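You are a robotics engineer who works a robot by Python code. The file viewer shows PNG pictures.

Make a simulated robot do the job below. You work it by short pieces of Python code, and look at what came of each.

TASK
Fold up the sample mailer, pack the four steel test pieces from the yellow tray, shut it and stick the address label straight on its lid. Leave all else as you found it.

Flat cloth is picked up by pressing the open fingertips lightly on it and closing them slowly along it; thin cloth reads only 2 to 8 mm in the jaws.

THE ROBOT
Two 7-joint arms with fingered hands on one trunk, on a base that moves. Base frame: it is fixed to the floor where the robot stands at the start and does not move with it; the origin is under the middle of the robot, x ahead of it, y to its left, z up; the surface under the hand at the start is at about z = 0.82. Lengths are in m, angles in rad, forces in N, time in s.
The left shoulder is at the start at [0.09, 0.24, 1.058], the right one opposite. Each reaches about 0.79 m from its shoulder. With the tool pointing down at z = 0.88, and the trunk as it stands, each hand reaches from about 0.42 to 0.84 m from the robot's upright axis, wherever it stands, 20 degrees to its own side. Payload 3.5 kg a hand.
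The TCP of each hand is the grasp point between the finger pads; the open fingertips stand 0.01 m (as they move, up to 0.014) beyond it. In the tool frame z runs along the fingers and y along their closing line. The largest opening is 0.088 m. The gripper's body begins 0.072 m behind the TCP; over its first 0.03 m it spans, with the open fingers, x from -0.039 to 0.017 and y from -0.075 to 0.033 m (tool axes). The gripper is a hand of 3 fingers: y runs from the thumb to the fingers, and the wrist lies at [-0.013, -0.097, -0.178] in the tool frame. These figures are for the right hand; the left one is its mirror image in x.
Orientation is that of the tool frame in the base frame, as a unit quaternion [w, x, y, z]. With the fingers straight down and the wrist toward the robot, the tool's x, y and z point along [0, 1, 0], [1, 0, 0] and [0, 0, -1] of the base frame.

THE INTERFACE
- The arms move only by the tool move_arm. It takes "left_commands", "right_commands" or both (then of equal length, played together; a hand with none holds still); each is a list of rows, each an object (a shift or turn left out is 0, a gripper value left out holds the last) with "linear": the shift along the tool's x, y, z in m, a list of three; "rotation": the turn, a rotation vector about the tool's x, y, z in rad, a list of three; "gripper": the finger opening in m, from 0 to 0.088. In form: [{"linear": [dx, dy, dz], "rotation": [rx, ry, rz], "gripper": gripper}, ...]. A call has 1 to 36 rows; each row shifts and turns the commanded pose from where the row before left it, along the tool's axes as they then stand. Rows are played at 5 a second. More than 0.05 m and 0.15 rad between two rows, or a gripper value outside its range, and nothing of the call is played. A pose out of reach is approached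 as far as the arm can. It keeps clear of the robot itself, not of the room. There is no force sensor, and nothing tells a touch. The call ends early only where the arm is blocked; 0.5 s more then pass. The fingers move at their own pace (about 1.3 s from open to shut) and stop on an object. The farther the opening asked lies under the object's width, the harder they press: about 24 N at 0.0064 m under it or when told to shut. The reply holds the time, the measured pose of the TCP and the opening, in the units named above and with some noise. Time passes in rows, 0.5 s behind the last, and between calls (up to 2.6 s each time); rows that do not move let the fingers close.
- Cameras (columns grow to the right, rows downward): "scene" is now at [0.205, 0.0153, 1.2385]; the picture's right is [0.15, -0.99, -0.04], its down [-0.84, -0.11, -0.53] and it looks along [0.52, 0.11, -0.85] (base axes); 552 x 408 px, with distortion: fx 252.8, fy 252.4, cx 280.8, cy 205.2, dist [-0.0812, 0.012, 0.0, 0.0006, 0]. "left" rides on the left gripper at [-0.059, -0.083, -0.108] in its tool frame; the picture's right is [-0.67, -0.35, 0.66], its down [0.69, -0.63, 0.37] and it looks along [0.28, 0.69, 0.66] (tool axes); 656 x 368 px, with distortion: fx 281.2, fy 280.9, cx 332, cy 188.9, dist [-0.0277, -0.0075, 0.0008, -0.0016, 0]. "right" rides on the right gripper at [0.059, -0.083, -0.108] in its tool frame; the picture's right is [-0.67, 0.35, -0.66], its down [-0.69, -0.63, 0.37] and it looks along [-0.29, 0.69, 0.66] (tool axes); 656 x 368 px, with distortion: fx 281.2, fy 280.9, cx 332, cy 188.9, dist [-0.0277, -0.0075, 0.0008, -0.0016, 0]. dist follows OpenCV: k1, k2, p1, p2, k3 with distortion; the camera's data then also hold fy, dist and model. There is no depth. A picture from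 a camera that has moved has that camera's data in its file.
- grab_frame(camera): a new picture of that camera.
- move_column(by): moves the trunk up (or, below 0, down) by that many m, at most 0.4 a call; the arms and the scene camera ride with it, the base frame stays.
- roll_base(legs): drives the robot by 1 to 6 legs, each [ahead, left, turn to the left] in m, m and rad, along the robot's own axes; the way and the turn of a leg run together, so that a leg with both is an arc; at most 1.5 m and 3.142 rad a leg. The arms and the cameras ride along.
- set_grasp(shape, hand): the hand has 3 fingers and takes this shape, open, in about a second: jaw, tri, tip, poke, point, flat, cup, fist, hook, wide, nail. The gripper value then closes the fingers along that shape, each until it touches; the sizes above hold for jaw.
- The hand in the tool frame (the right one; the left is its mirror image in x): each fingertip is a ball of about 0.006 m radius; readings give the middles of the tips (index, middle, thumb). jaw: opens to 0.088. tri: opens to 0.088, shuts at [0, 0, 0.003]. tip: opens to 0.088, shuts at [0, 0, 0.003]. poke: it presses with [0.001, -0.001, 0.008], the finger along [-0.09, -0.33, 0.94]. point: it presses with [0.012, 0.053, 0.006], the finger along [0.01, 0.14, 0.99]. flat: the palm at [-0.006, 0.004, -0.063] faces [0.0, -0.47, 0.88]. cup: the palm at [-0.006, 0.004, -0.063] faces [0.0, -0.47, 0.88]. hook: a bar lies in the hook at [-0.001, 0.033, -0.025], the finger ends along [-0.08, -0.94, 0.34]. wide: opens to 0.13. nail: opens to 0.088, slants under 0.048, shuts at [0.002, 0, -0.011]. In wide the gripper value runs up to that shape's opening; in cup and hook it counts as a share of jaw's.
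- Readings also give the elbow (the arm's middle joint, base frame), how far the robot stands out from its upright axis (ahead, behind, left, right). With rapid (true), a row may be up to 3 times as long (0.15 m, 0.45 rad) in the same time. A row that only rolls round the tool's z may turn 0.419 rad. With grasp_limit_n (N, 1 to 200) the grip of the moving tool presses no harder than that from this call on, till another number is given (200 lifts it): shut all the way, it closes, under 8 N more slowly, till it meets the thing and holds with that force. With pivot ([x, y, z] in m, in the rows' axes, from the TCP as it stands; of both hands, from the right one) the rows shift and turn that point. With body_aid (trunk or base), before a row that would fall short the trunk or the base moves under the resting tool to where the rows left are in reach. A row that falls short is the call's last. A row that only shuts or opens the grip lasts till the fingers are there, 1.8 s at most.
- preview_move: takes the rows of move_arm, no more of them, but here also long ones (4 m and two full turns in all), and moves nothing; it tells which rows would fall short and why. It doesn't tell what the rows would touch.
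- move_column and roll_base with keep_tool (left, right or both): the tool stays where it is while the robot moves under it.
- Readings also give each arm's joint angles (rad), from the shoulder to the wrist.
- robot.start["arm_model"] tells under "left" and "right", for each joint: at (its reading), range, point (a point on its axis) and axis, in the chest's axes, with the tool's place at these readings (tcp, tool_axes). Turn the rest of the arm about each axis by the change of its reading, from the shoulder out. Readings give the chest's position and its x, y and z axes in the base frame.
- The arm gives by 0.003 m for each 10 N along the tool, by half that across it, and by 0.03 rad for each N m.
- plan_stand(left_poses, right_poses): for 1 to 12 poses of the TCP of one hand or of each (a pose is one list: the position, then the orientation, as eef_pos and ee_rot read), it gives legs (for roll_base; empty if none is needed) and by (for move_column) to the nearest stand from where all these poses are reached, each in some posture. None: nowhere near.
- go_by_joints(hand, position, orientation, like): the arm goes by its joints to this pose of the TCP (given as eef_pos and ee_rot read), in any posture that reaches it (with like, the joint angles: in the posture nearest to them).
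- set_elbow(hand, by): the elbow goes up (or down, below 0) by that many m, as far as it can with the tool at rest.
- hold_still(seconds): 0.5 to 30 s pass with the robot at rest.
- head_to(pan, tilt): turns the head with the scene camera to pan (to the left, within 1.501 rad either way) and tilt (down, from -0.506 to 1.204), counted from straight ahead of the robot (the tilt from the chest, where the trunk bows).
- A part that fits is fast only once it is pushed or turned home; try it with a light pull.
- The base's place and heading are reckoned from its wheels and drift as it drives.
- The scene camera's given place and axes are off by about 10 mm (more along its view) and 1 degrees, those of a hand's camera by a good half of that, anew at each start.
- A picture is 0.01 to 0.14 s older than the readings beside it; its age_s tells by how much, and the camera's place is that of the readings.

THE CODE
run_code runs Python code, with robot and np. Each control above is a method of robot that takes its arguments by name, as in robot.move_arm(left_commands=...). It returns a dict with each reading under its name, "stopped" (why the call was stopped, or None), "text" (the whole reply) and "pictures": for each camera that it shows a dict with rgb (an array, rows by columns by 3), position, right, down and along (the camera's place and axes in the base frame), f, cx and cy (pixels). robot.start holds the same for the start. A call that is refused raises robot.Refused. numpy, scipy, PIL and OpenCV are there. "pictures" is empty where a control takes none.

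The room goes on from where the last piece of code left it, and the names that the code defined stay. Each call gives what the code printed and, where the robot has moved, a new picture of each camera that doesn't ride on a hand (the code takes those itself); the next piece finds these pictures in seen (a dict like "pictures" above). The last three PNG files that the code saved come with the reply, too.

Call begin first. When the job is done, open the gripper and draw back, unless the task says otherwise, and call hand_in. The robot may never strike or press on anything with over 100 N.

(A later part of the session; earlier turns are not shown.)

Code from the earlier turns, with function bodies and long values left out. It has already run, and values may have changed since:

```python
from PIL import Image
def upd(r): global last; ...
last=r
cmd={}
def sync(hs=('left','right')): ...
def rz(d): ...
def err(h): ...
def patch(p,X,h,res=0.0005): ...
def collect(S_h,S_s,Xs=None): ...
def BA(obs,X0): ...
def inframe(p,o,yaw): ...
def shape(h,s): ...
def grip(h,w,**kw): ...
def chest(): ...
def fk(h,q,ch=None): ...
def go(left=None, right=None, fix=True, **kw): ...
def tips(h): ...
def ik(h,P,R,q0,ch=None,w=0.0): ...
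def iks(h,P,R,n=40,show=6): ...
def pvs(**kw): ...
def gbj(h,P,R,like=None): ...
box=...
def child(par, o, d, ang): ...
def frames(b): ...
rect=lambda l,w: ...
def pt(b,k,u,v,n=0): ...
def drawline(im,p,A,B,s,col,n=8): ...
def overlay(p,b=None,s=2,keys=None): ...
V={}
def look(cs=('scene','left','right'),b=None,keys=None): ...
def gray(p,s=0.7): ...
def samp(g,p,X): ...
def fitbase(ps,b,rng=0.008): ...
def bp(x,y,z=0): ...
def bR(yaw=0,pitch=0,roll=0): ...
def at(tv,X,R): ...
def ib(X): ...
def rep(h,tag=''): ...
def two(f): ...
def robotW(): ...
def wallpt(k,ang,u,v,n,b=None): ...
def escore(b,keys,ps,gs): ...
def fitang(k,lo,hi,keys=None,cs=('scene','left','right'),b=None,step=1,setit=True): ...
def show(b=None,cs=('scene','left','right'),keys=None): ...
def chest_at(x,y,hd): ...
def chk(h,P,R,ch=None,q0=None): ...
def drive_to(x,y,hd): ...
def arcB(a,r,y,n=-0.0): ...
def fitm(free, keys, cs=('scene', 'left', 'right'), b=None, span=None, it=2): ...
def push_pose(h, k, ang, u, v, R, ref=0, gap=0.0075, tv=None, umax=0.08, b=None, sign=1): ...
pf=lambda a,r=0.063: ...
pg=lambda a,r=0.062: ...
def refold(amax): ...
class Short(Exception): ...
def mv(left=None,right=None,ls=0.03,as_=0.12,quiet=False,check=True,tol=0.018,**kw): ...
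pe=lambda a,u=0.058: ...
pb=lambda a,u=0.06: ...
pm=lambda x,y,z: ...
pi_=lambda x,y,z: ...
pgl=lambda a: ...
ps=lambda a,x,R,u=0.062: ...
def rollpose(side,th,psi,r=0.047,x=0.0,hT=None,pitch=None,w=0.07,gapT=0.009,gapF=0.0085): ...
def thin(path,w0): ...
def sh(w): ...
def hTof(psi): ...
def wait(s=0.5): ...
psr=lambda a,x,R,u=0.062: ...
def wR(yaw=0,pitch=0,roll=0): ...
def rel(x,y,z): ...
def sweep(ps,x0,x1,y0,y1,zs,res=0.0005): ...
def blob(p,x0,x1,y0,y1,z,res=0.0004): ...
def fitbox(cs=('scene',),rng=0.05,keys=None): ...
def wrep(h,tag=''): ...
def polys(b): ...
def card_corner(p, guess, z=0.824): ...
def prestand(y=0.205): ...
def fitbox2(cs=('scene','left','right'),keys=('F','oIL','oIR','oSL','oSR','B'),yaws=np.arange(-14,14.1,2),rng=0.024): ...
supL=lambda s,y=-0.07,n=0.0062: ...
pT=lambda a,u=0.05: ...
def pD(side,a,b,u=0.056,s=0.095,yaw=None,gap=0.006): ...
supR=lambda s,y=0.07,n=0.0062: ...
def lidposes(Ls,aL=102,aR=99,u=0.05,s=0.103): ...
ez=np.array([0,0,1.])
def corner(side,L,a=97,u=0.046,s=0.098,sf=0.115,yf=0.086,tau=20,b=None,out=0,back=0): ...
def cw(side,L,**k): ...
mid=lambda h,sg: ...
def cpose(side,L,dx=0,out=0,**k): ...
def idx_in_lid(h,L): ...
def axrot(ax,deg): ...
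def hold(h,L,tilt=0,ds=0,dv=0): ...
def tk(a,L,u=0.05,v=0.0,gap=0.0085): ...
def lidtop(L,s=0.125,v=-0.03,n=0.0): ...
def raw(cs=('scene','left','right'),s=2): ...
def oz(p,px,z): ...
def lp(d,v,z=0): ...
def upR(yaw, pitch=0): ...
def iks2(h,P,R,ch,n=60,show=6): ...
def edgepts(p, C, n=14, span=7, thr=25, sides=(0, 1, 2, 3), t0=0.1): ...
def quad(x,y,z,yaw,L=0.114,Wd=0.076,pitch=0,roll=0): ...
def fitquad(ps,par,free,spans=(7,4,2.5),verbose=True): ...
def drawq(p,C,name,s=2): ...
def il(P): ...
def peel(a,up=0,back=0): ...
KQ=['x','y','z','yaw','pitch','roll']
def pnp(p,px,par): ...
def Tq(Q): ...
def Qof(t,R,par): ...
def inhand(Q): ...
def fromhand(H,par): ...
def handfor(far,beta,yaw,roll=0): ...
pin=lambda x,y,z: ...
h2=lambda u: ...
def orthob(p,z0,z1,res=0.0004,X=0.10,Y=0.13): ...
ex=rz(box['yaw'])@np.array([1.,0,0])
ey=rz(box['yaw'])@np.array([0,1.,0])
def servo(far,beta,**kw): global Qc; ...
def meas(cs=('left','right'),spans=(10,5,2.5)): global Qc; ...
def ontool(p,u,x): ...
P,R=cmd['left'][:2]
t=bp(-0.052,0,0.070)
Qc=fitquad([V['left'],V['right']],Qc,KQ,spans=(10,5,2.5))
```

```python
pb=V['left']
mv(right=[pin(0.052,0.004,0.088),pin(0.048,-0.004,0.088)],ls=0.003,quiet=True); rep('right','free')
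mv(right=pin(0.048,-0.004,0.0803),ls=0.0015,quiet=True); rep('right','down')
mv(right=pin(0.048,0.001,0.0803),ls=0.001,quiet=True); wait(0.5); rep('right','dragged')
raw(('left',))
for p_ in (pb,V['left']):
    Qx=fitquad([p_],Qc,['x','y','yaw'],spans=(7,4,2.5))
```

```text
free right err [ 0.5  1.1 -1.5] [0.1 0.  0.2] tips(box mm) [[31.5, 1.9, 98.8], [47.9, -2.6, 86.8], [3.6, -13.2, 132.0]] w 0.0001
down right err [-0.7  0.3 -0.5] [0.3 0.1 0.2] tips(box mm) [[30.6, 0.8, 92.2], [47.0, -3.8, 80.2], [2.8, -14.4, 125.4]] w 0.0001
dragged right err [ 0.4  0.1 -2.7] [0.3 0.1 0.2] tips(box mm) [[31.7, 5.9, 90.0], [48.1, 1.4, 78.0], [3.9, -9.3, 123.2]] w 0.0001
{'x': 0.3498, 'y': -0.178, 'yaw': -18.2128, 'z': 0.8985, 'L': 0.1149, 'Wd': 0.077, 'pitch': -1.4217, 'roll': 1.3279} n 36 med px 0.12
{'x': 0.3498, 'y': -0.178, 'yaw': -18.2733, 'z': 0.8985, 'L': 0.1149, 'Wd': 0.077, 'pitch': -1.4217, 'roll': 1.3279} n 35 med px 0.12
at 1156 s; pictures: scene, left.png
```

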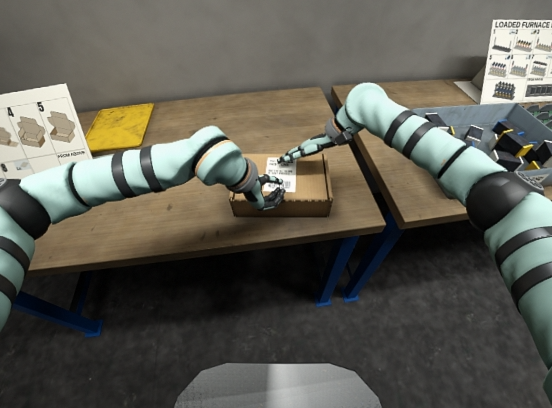

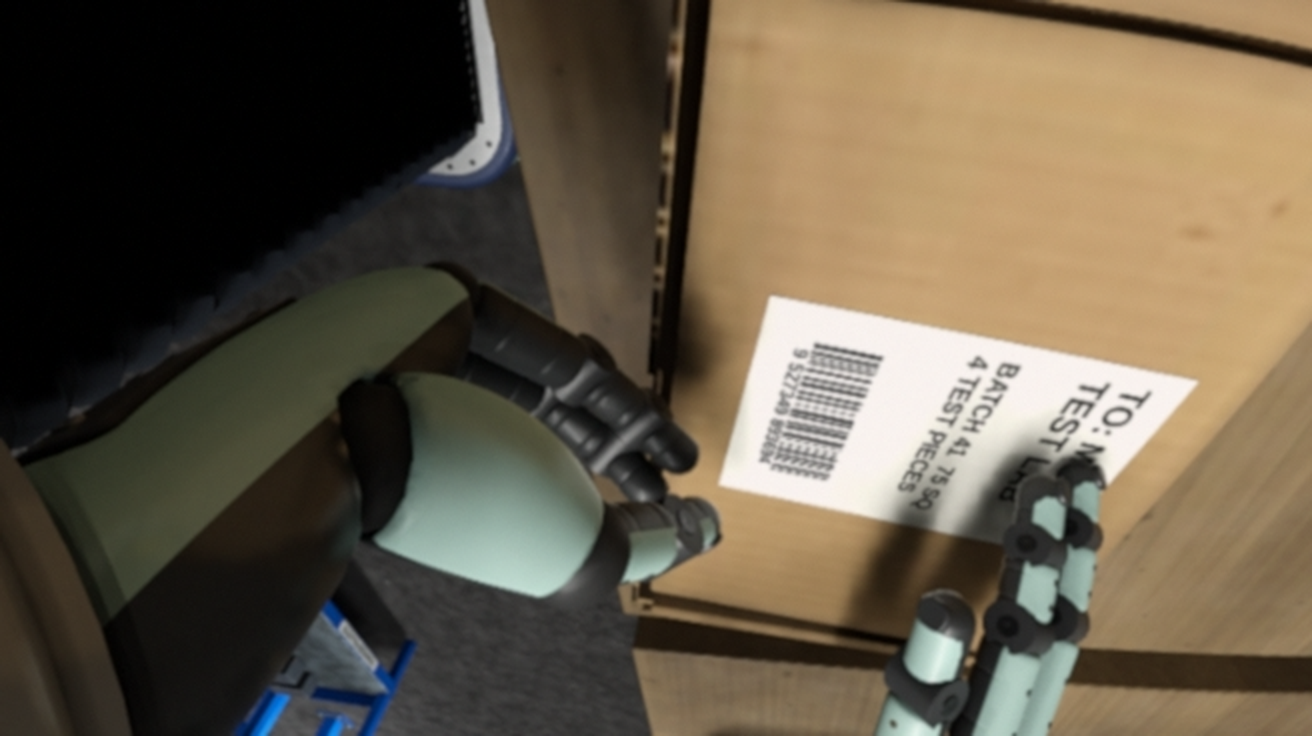

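```python
def defl():
    t=np.array(last['right_fingertips']); return np.round((t[1]-t[0])*1000,1)
mv(right=[pin(0.048,0.001,0.085),pin(0.048,-0.004,0.085),pin(0.048,-0.004,0.081)],ls=0.003,quiet=True); d0=defl(); print(d0)
z=0.081
while z>0.074:
    z-=0.0012; mv(right=pin(0.048,-0.004,z),ls=0.0015,quiet=True); d=defl(); print(round(z,4),d,np.round(ib(tips('right'))[1]*1000,1),np.round(err('right')[0]*1000,1))
    if np.linalg.norm(d-d0)>0.6: break
mv(right=pin(0.048,0.0005,z),ls=0.001,quiet=True); wait(0.5); print(defl()); rep('right','dragged')
raw(('left',)); Qx=fitquad([V['left']],Qc,['x','y','yaw'],spans=(7,4,2.5))
```

```text
[-19.    7.6   3.9]
0.0798 [-19.    7.6   3.9] [48.  -3.8 78.6] [ 0.2  0.2 -1.6]
0.0786 [-18.5   7.2   2.7] [47.4 -3.8 79.4] [-0.3  0.4 -0.9]
[-18.7   8.2   3.6]
dragged right err [-0.3 -0.1 -1.5] [ 0.2 -0.   0.1] tips(box mm) [[31.2, 4.9, 89.5], [47.9, 1.0, 77.9], [3.3, -10.2, 122.7]] w 0.0001
{'x': 0.3497, 'y': -0.178, 'yaw': -18.1834, 'z': 0.8985, 'L': 0.1149, 'Wd': 0.077, 'pitch': -1.4217, 'roll': 1.3279} n 36 med px 0.15
at 1160 s; pictures: scene, left.png
```

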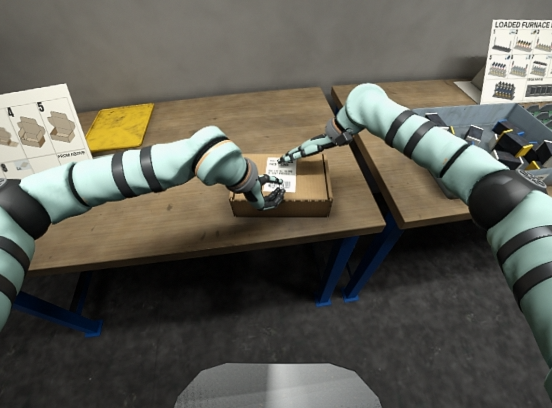

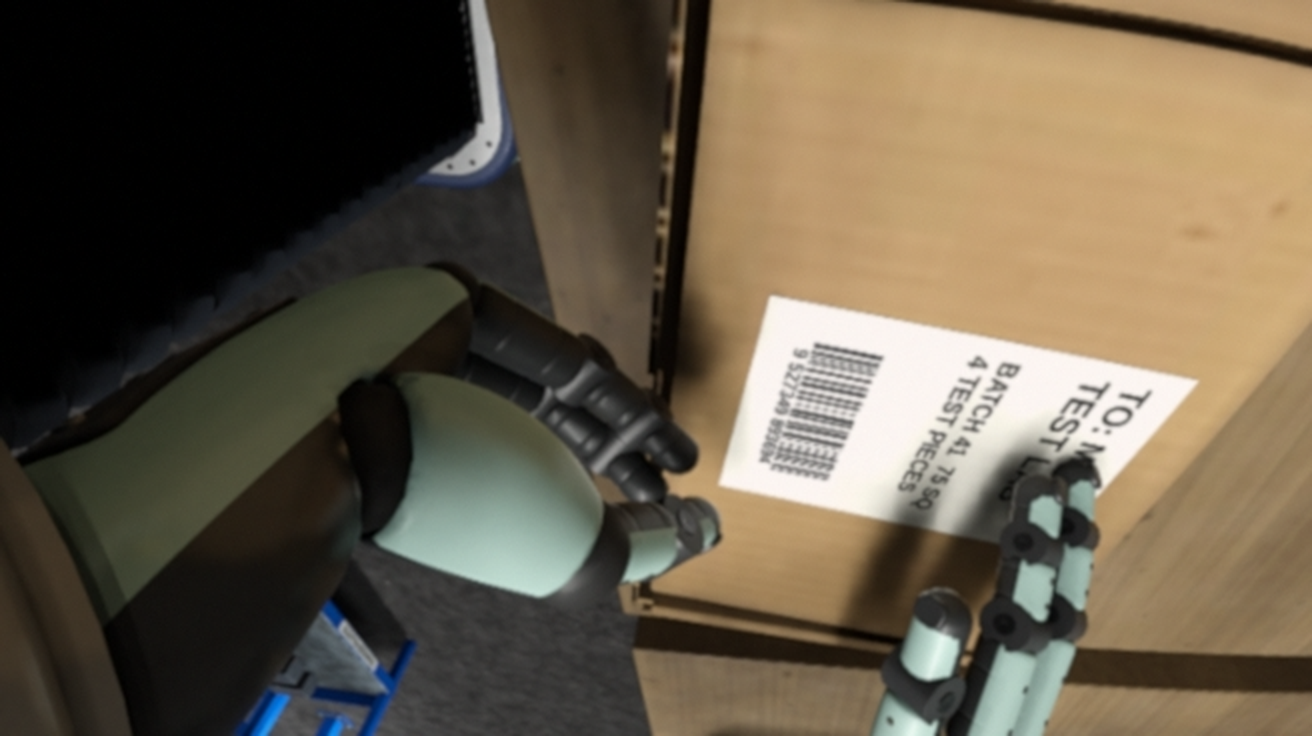

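```python
mv(right=[pin(0.048,0.0005,0.084),pin(0.048,-0.004,0.084),pin(0.048,-0.004,0.0762)],ls=0.002,quiet=True); print(defl()); rep('right','down')
mv(right=pin(0.048,0.001,0.0762),ls=0.001,quiet=True); wait(0.5); print(defl()); rep('right','dragged')
raw(('left',)); Qx=fitquad([V['left']],Qc,['x','y','yaw'],spans=(7,4,2.5))
```

```text
[-18.    8.7   2.4]
down right err [ 0.1 -0.7 -0.6] [ 0.3 -0.2  0. ] tips(box mm) [[31.7, -0.1, 88.4], [48.7, -3.4, 78.0], [3.7, -15.3, 121.4]] w 0.0001
[-19.7   7.6   3.1]
dragged right err [ 0.7  0.3 -1.4] [ 0.4 -0.6  0. ] tips(box mm) [[32.0, 6.0, 88.0], [49.4, 1.0, 76.7], [3.8, -9.2, 120.8]] w 0.0001
{'x': 0.3496, 'y': -0.1782, 'yaw': -18.0628, 'z': 0.8985, 'L': 0.1149, 'Wd': 0.077, 'pitch': -1.4217, 'roll': 1.3279} n 36 med px 0.18
at 1165 s; pictures: scene, left.png
```

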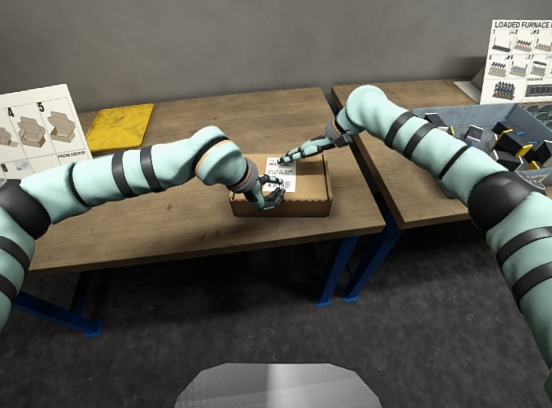

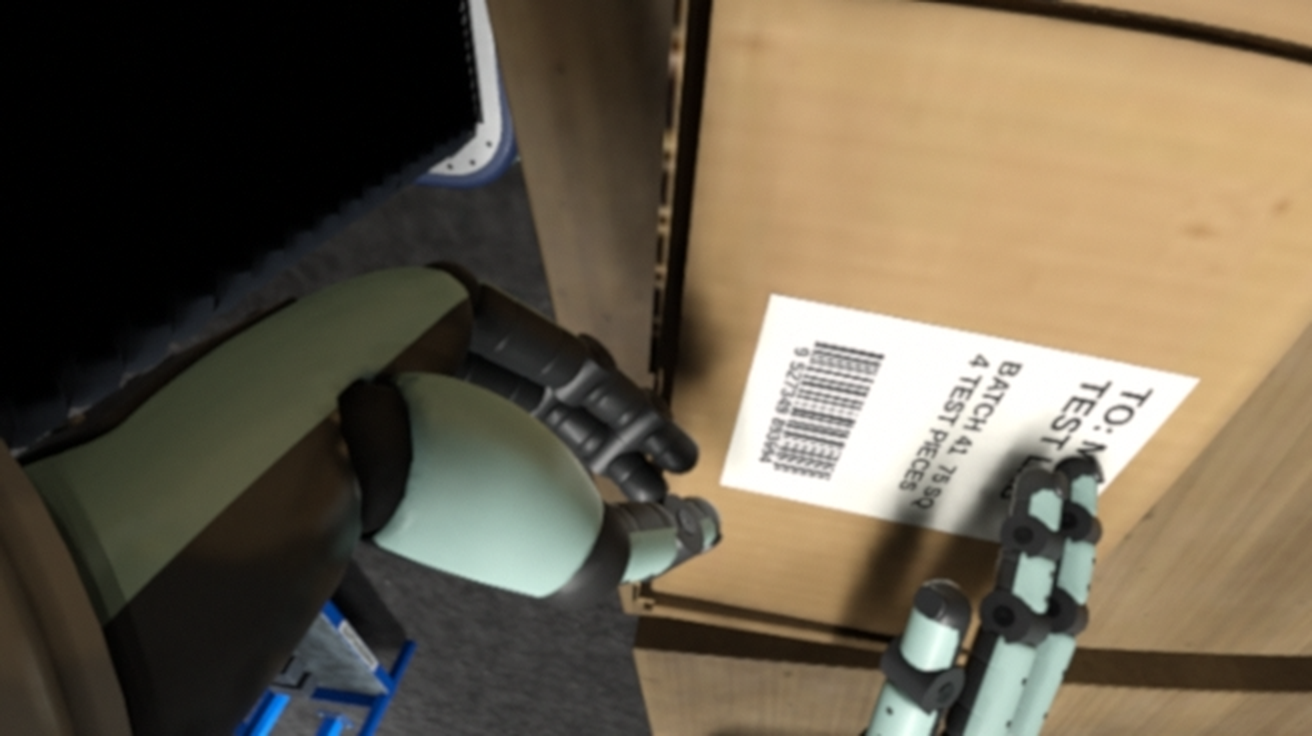

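```python
P,R=cmd['left'][:2]
mv(left=[(P-0.01*ex+0.03*ez,R),(P+0.11*ey+0.06*ez-0.0*ex,R)],right=[pin(0.048,0.0,0.10),pin(0.04,-0.03,0.17)],ls=0.015,quiet=True)
Rpk=bR(40,19); PK=np.array([0.001,-0.001,0.008])
zs=lambda x:0.073+0.043*(x-0.048)
pk=lambda x,y,dz:at(PK,bp(x,y,zs(x)+dz),Rpk)
mv(right=pk(0.005,-0.01,0.08),quiet=True)
shape('right','poke')
mv(right=pk(0.005,0,0.012),ls=0.012,quiet=True); rep('right'); print(last['right_fingertips'])
raw()
```

```text
right err [ 0.2  1.8 -2.2] [ 0.3 -0.1 -0.1] tips(box mm) [[4.1, 2.8, 86.5], [-2.3, -16.8, 125.1], [-10.4, -5.0, 120.2]] w 0.0001
[[0.0021, 0.001, 0.0028], [-0.0086, -0.0028, -0.0395], [0.0056, -0.0032, -0.0343]]
at 1172 s; pictures: scene, scene.png, left.png, right.png
```

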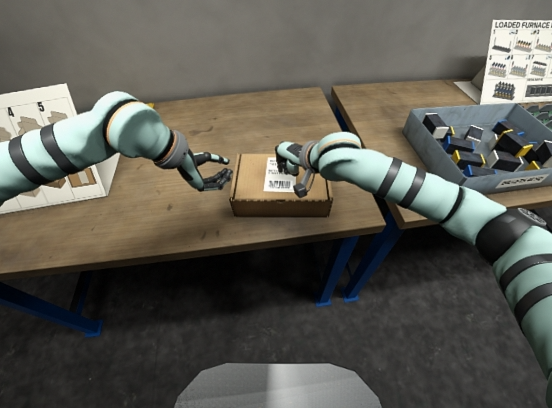

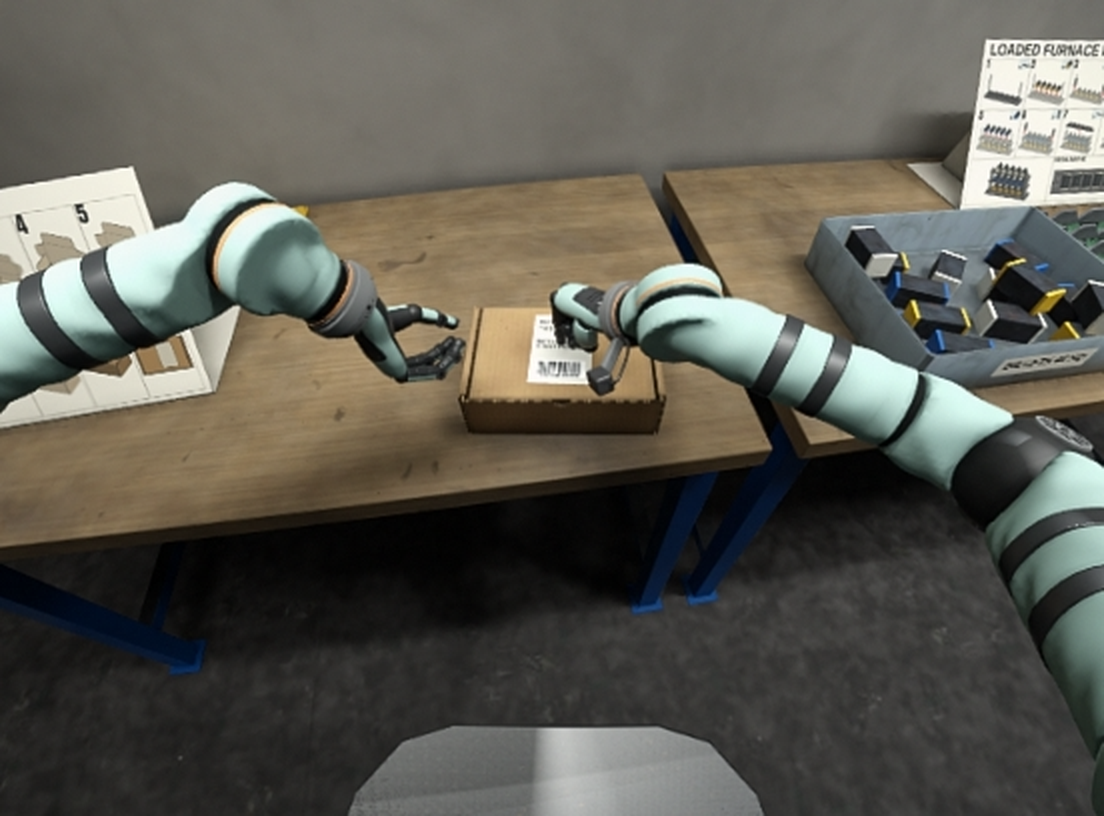

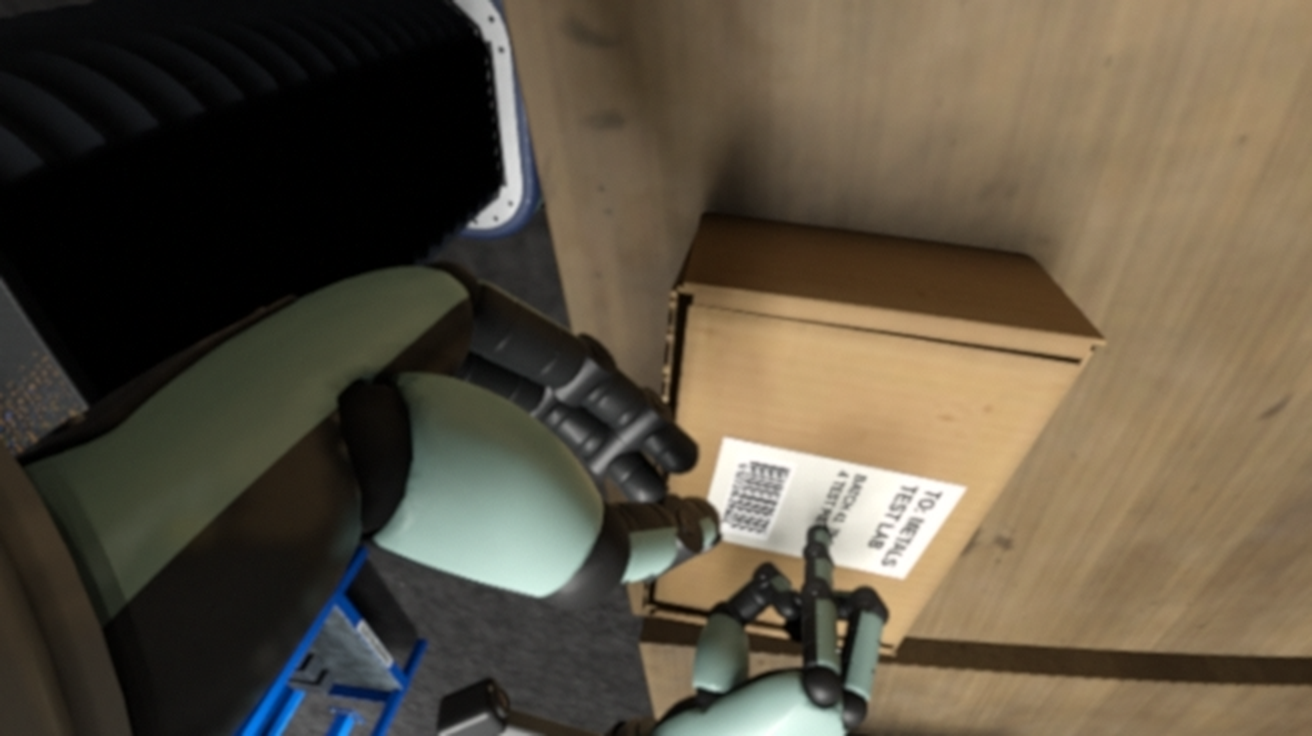

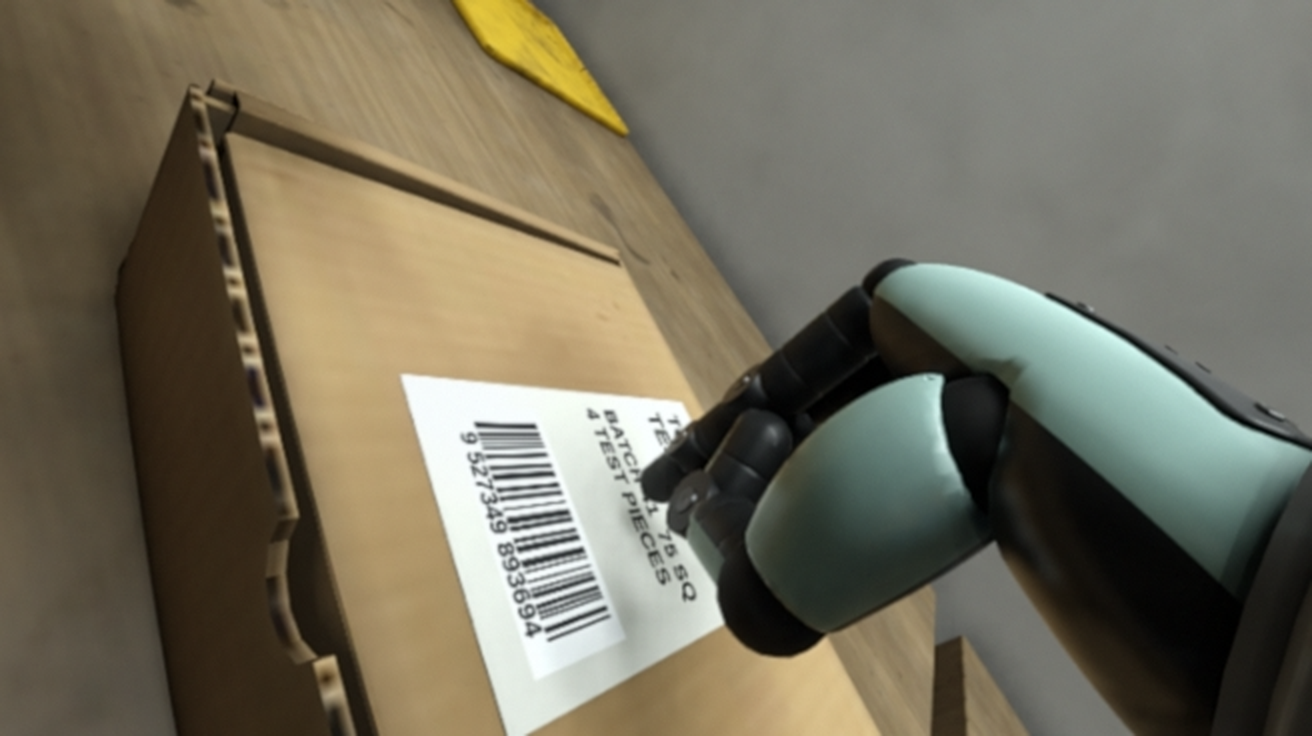

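```python
for dz in (0.001,-0.002,-0.004):
    mv(right=pk(0.005,0,dz),ls=0.003,quiet=True); wait(0.5); rep('right',dz); print(last['right_fingertips'][0])
raw(('right',))
mv(right=pk(0.005,0,0.01),ls=0.004,quiet=True)
```

```text
0.001 right err [-0.8  0.9 -1.7] [ 0.3 -0.2 -0.1] tips(box mm) [[4.2, 2.1, 75.9], [-3.1, -18.0, 114.6], [-11.2, -6.2, 109.6]] w 0.0001
[0.002, 0.0017, 0.0032]
-0.002 right err [-0.9  0.5  0.8] [ 0.5 -0.2 -0.1] tips(box mm) [[3.7, 2.2, 74.7], [-3.1, -18.5, 114.1], [-11.2, -6.7, 109.1]] w 0.0001
[0.0026, 0.0015, 0.0038]
-0.004 right err [-1.4  0.8  2.9] [ 0.4 -0.6 -0.1] tips(box mm) [[3.6, 1.5, 76.2], [-3.9, -18.3, 114.1], [-11.9, -6.6, 109.1]] w 0.0001
[0.0018, 0.0018, 0.0025]
at 1177 s; pictures: scene, right.png
```

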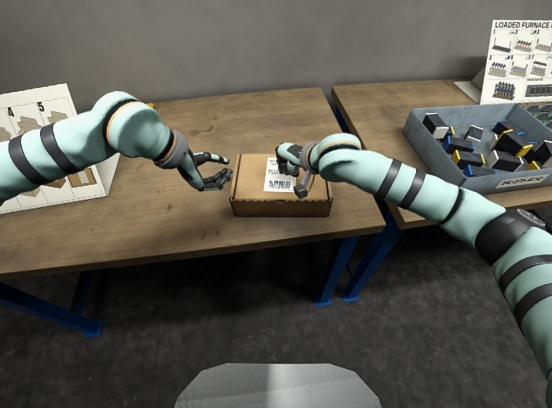

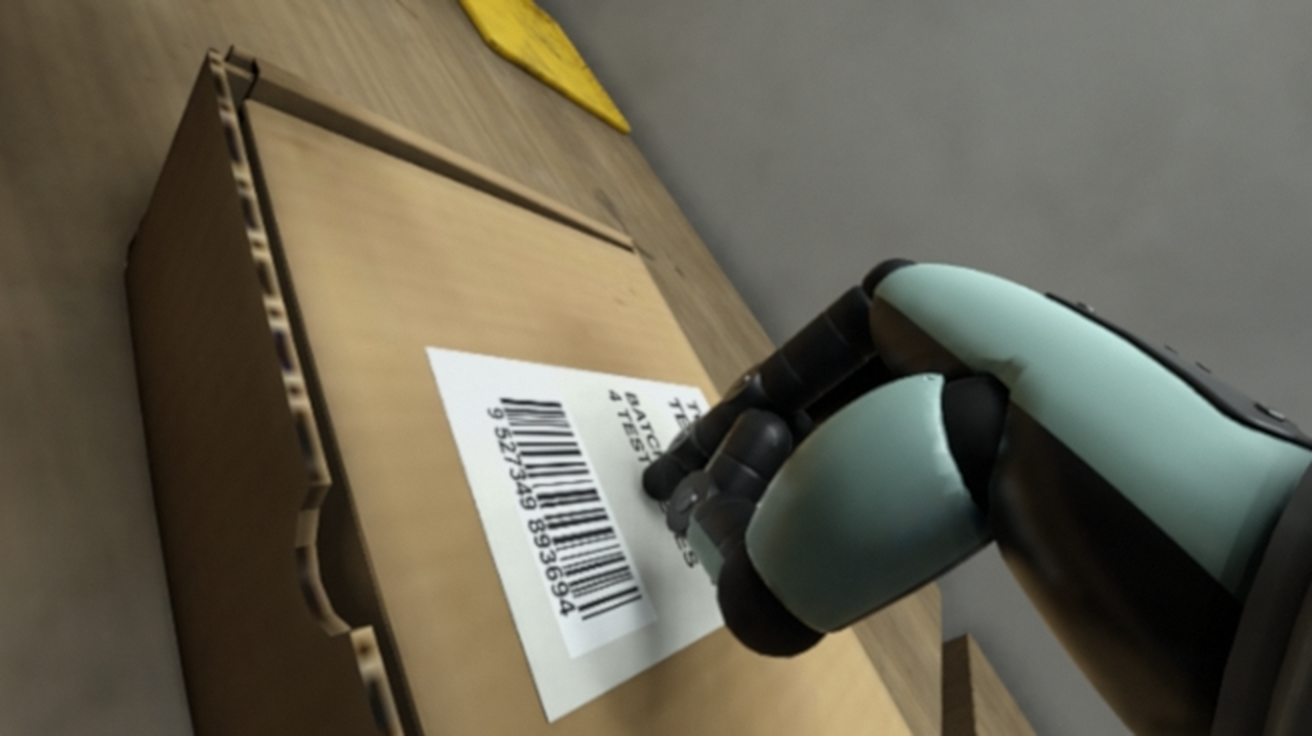

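```python
def lxy(a,b): 
    v=rz(-2.4)@np.array([a,b,0]); return 0.0055+v[0],-0.001+v[1]
for a,b in ((0.042,0),(0.042,0.025),(0,0.025),(-0.042,0.025),(-0.042,0),(-0.042,-0.025),(0,-0.025),(0.042,-0.025)):
    x,y=lxy(a,b)
    mv(right=[pk(x,y,0.008),pk(x,y,0.003)],ls=0.015,quiet=True)
    mv(right=pk(x,y,-0.003),ls=0.003,quiet=True); wait(0.5); print((a,b),np.round(err('right')[0]*1000,1))
    mv(right=pk(x,y,0.008),ls=0.006,quiet=True)
mv(right=pk(0.0,-0.06,0.08),ls=0.015,quiet=True)
raw()
```

```text
(0.042, 0) [-0.8  0.3  2.3]
(0.042, 0.025) [-1.2  1.1  3.2]
(0, 0.025) [-1.2  1.4  3.4]
(-0.042, 0.025) [-0.8  1.3  3.6]
(-0.042, 0) [-2.3  1.7  2.4]
(-0.042, -0.025) [-1.   2.5  2.9]
(0, -0.025) [-0.8  1.   4.3]
(0.042, -0.025) [-0.4  0.5  2.1]
at 1205 s; pictures: scene, scene.png, left.png, right.png
```

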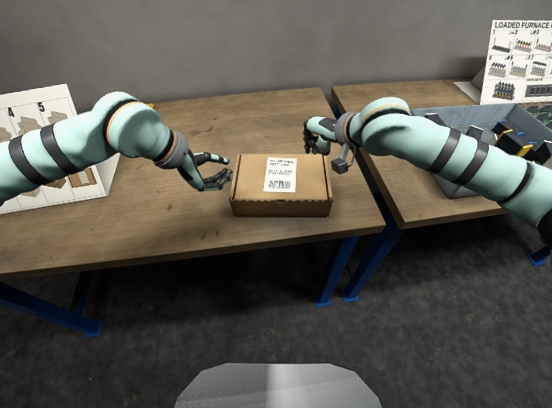

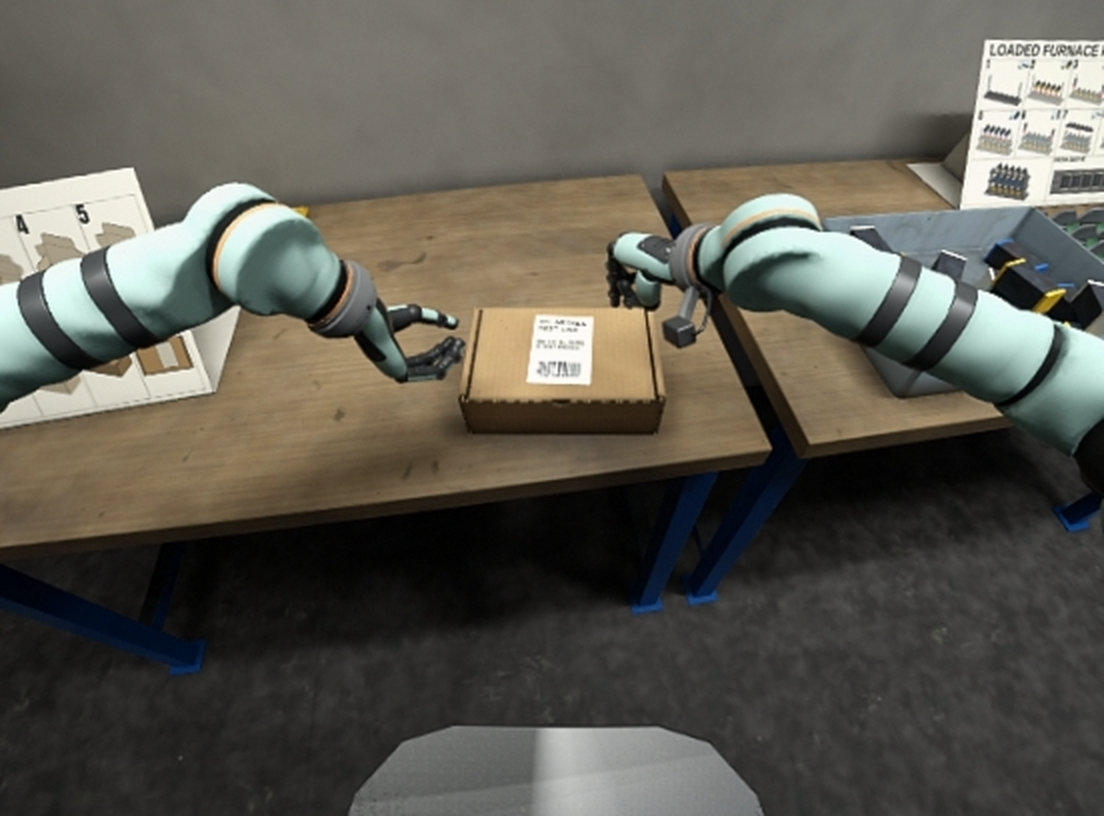

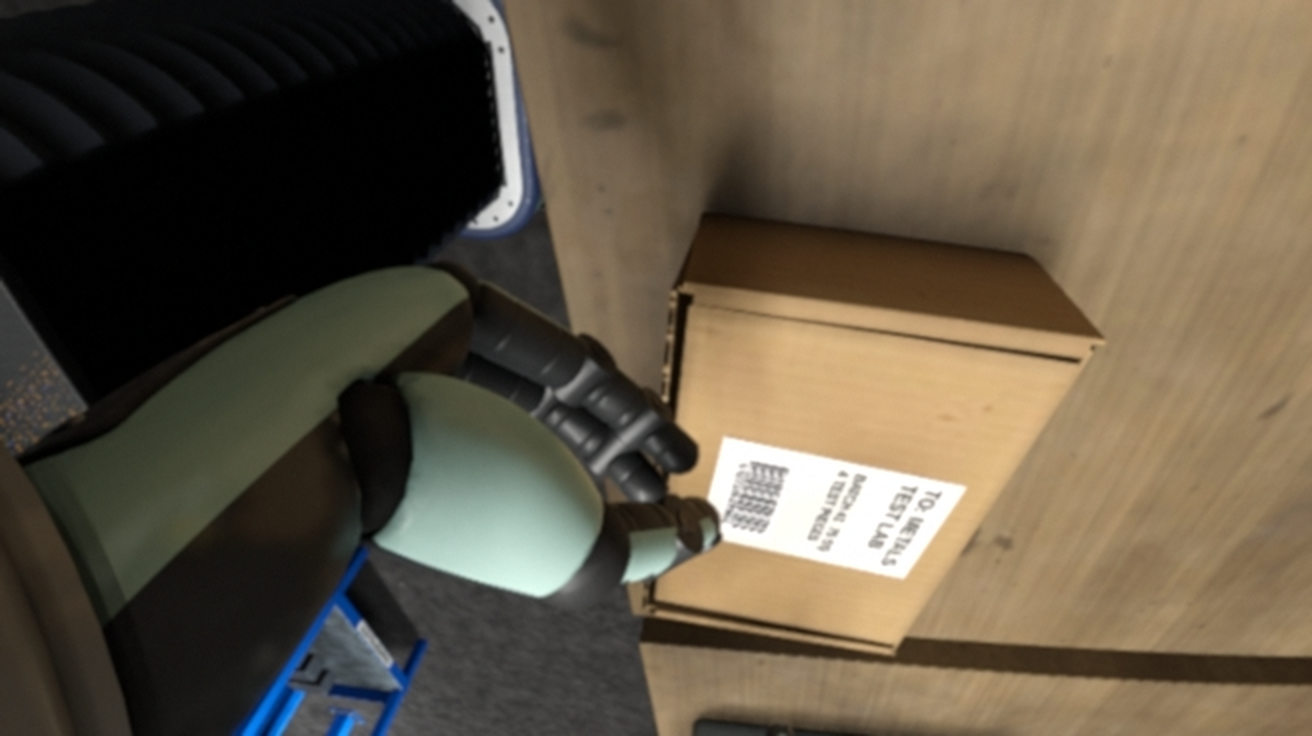

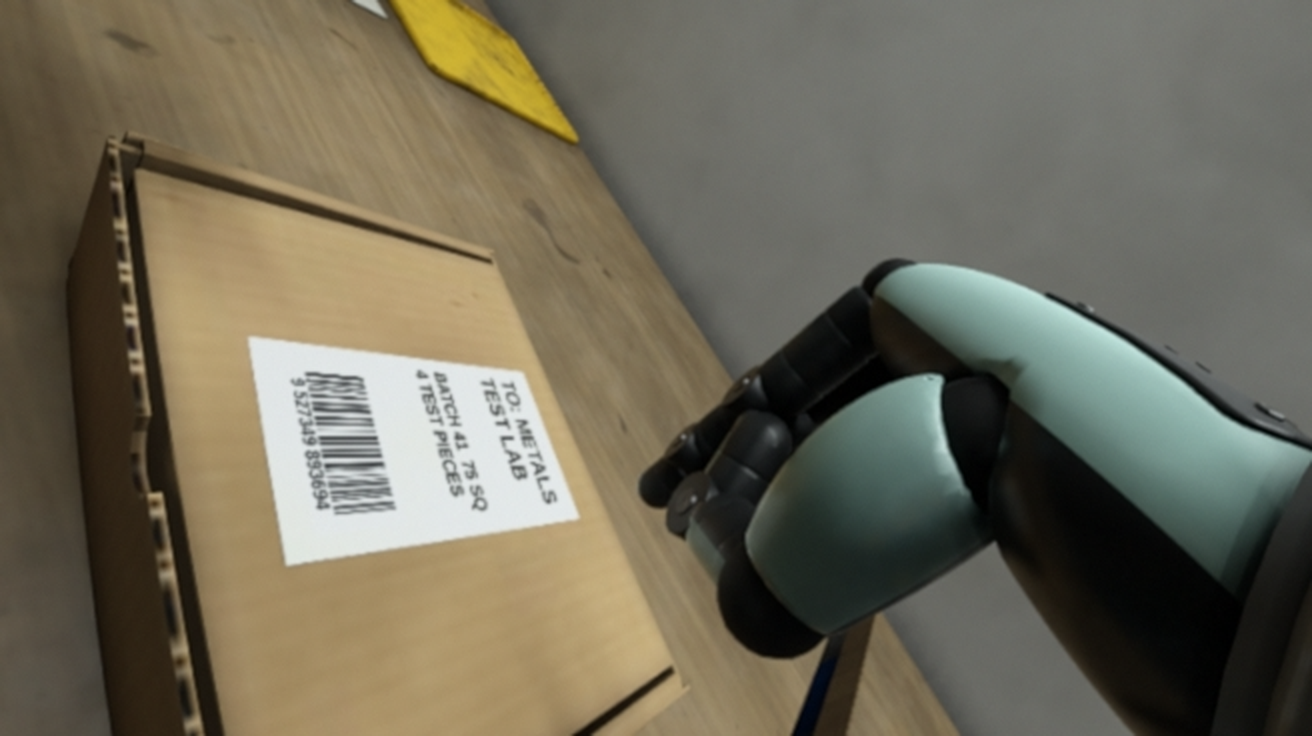

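```python
pr0=V['right']; pl0=V['left']
P,R=cmd['left'][:2]
mv(left=(P+0.06*ey+0.04*ez,R),right=(bp(-0.02,-0.17,0.19),bR(50,5)),quiet=True)
shape('right','jaw'); grip('left',0.088,grasp_limit_n=200,quiet=True)
mv(right=(bp(0.0,-0.20,0.15),bR(50,5),0.088),quiet=True); wait(1)
raw()
Image.fromarray(np.hstack([orthob(pl0,0.068,0.0745),orthob(pr0,0.068,0.0745)])).save('o.png')
t=bp(-0.052,0.002,0.069); Qf=dict(Qc,x=t[0],y=t[1],z=t[2],pitch=-2.5,roll=0)
Qf=fitquad([pl0,pr0],Qf,KQ,spans=(7,4,2.5)); print(np.round(ib(quad(**Qf))*1000,1).tolist(),'yaw vs box %.2f'%(Qf['yaw']-box['yaw']))
Image.fromarray(np.array(Image.open('right.png'))).save('right.png'); Image.fromarray(np.array(Image.open('scene.png'))).save('scene.png')
```

```text
{'x': 0.3506, 'y': -0.1758, 'yaw': -18.5281, 'z': 0.8976, 'L': 0.1149, 'Wd': 0.077, 'pitch': -1.2965, 'roll': -0.0687} n 106 med px 0.25
[[-49.6, 42.8, 73.1], [65.2, 37.1, 75.7], [61.4, -39.8, 75.8], [-53.4, -34.2, 73.2]] yaw vs box -2.83
at 1217 s; pictures: scene, o.png, right.png, scene.png
```

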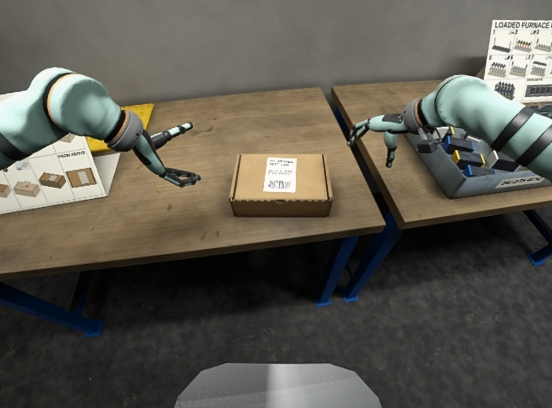

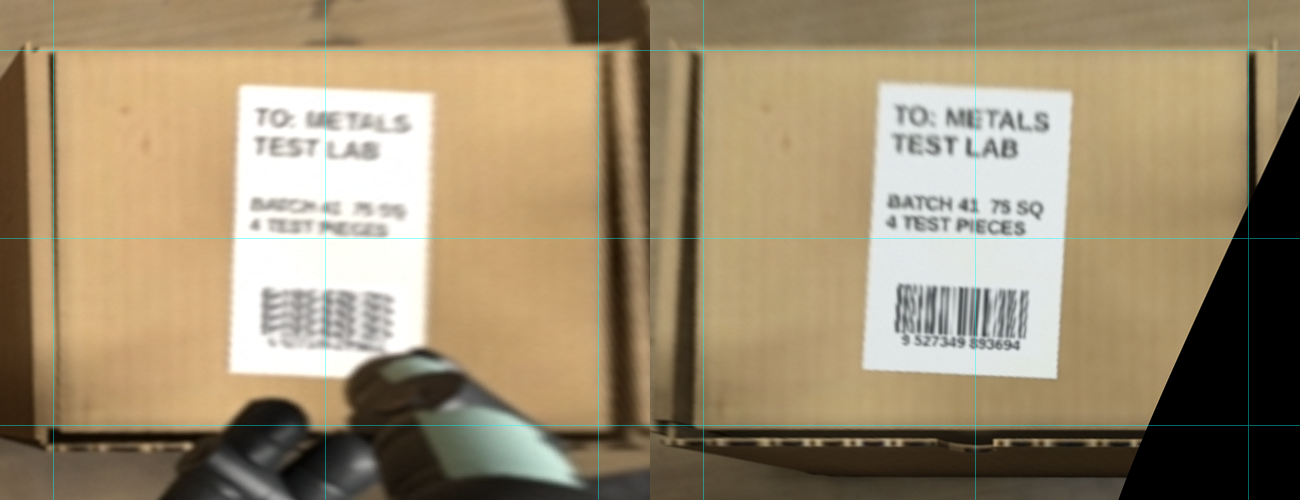

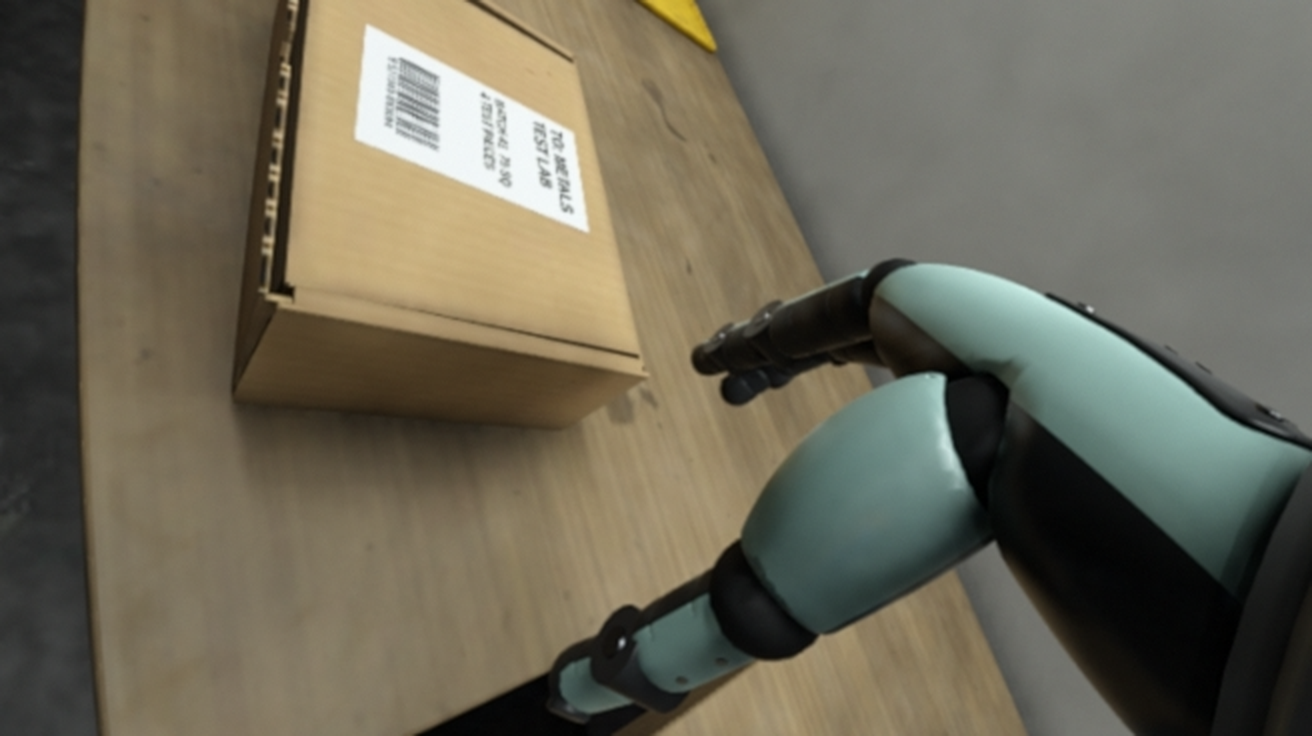

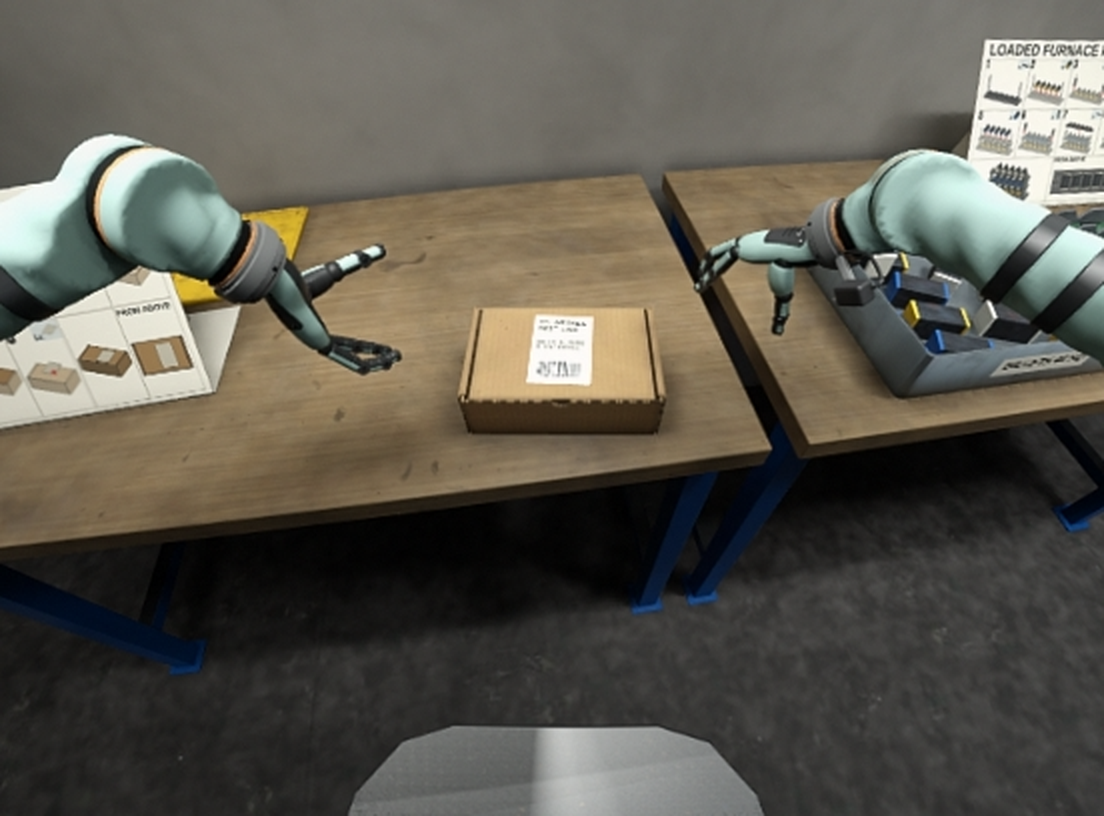

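```python
PL,RL=cmd['left'][:2]; PR,RR=cmd['right'][:2]
mv(left=(PL+0.08*ez,RL),right=(PR+0.12*ez,RR),quiet=True)
upd(robot.roll_base(legs=[[-0.18,0,0]])); sync(); print(last['stopped'])
upd(robot.head_to(pan=0.15,tilt=0.55)); wait(8)
raw(('scene','right')); wrep('left'); wrep('right')
```

```text
None
 left err [ 0.6 -1.2 -1.9] [0. 0. 0.] tips [[190.7, 47.0, 1066.2], [179.0, 38.1, 1068.3], [230.9, 27.8, 1154.5]] w 0.0821
 right err [ 1.6 -1.7 -1.1] [0. 0. 0.] tips [[207.3, -305.9, 1094.7], [215.8, -316.2, 1093.4], [127.6, -365.0, 1085.9]] w 0.0807
at 1233 s; pictures: scene, scene.png, right.png
```

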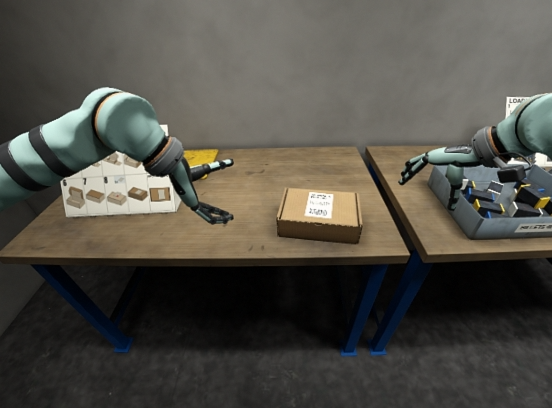

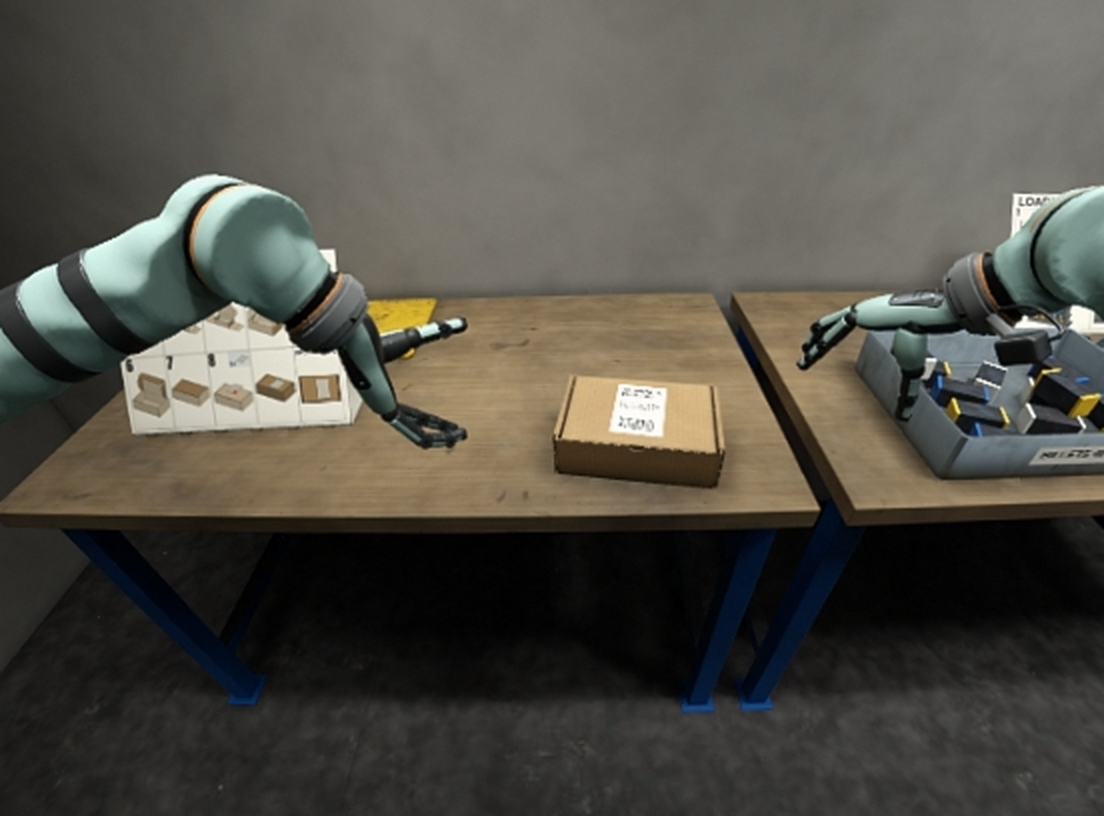

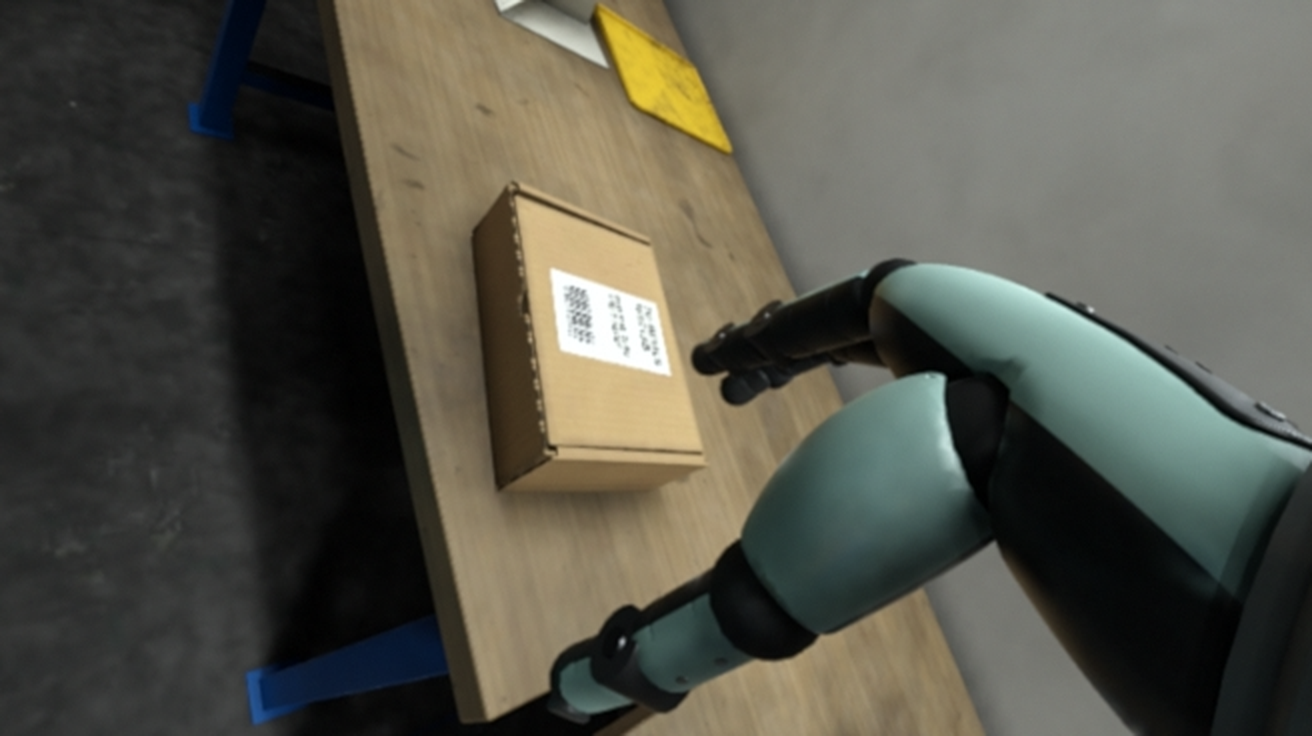

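Request:
hand_in()

```text
Handed in.
```

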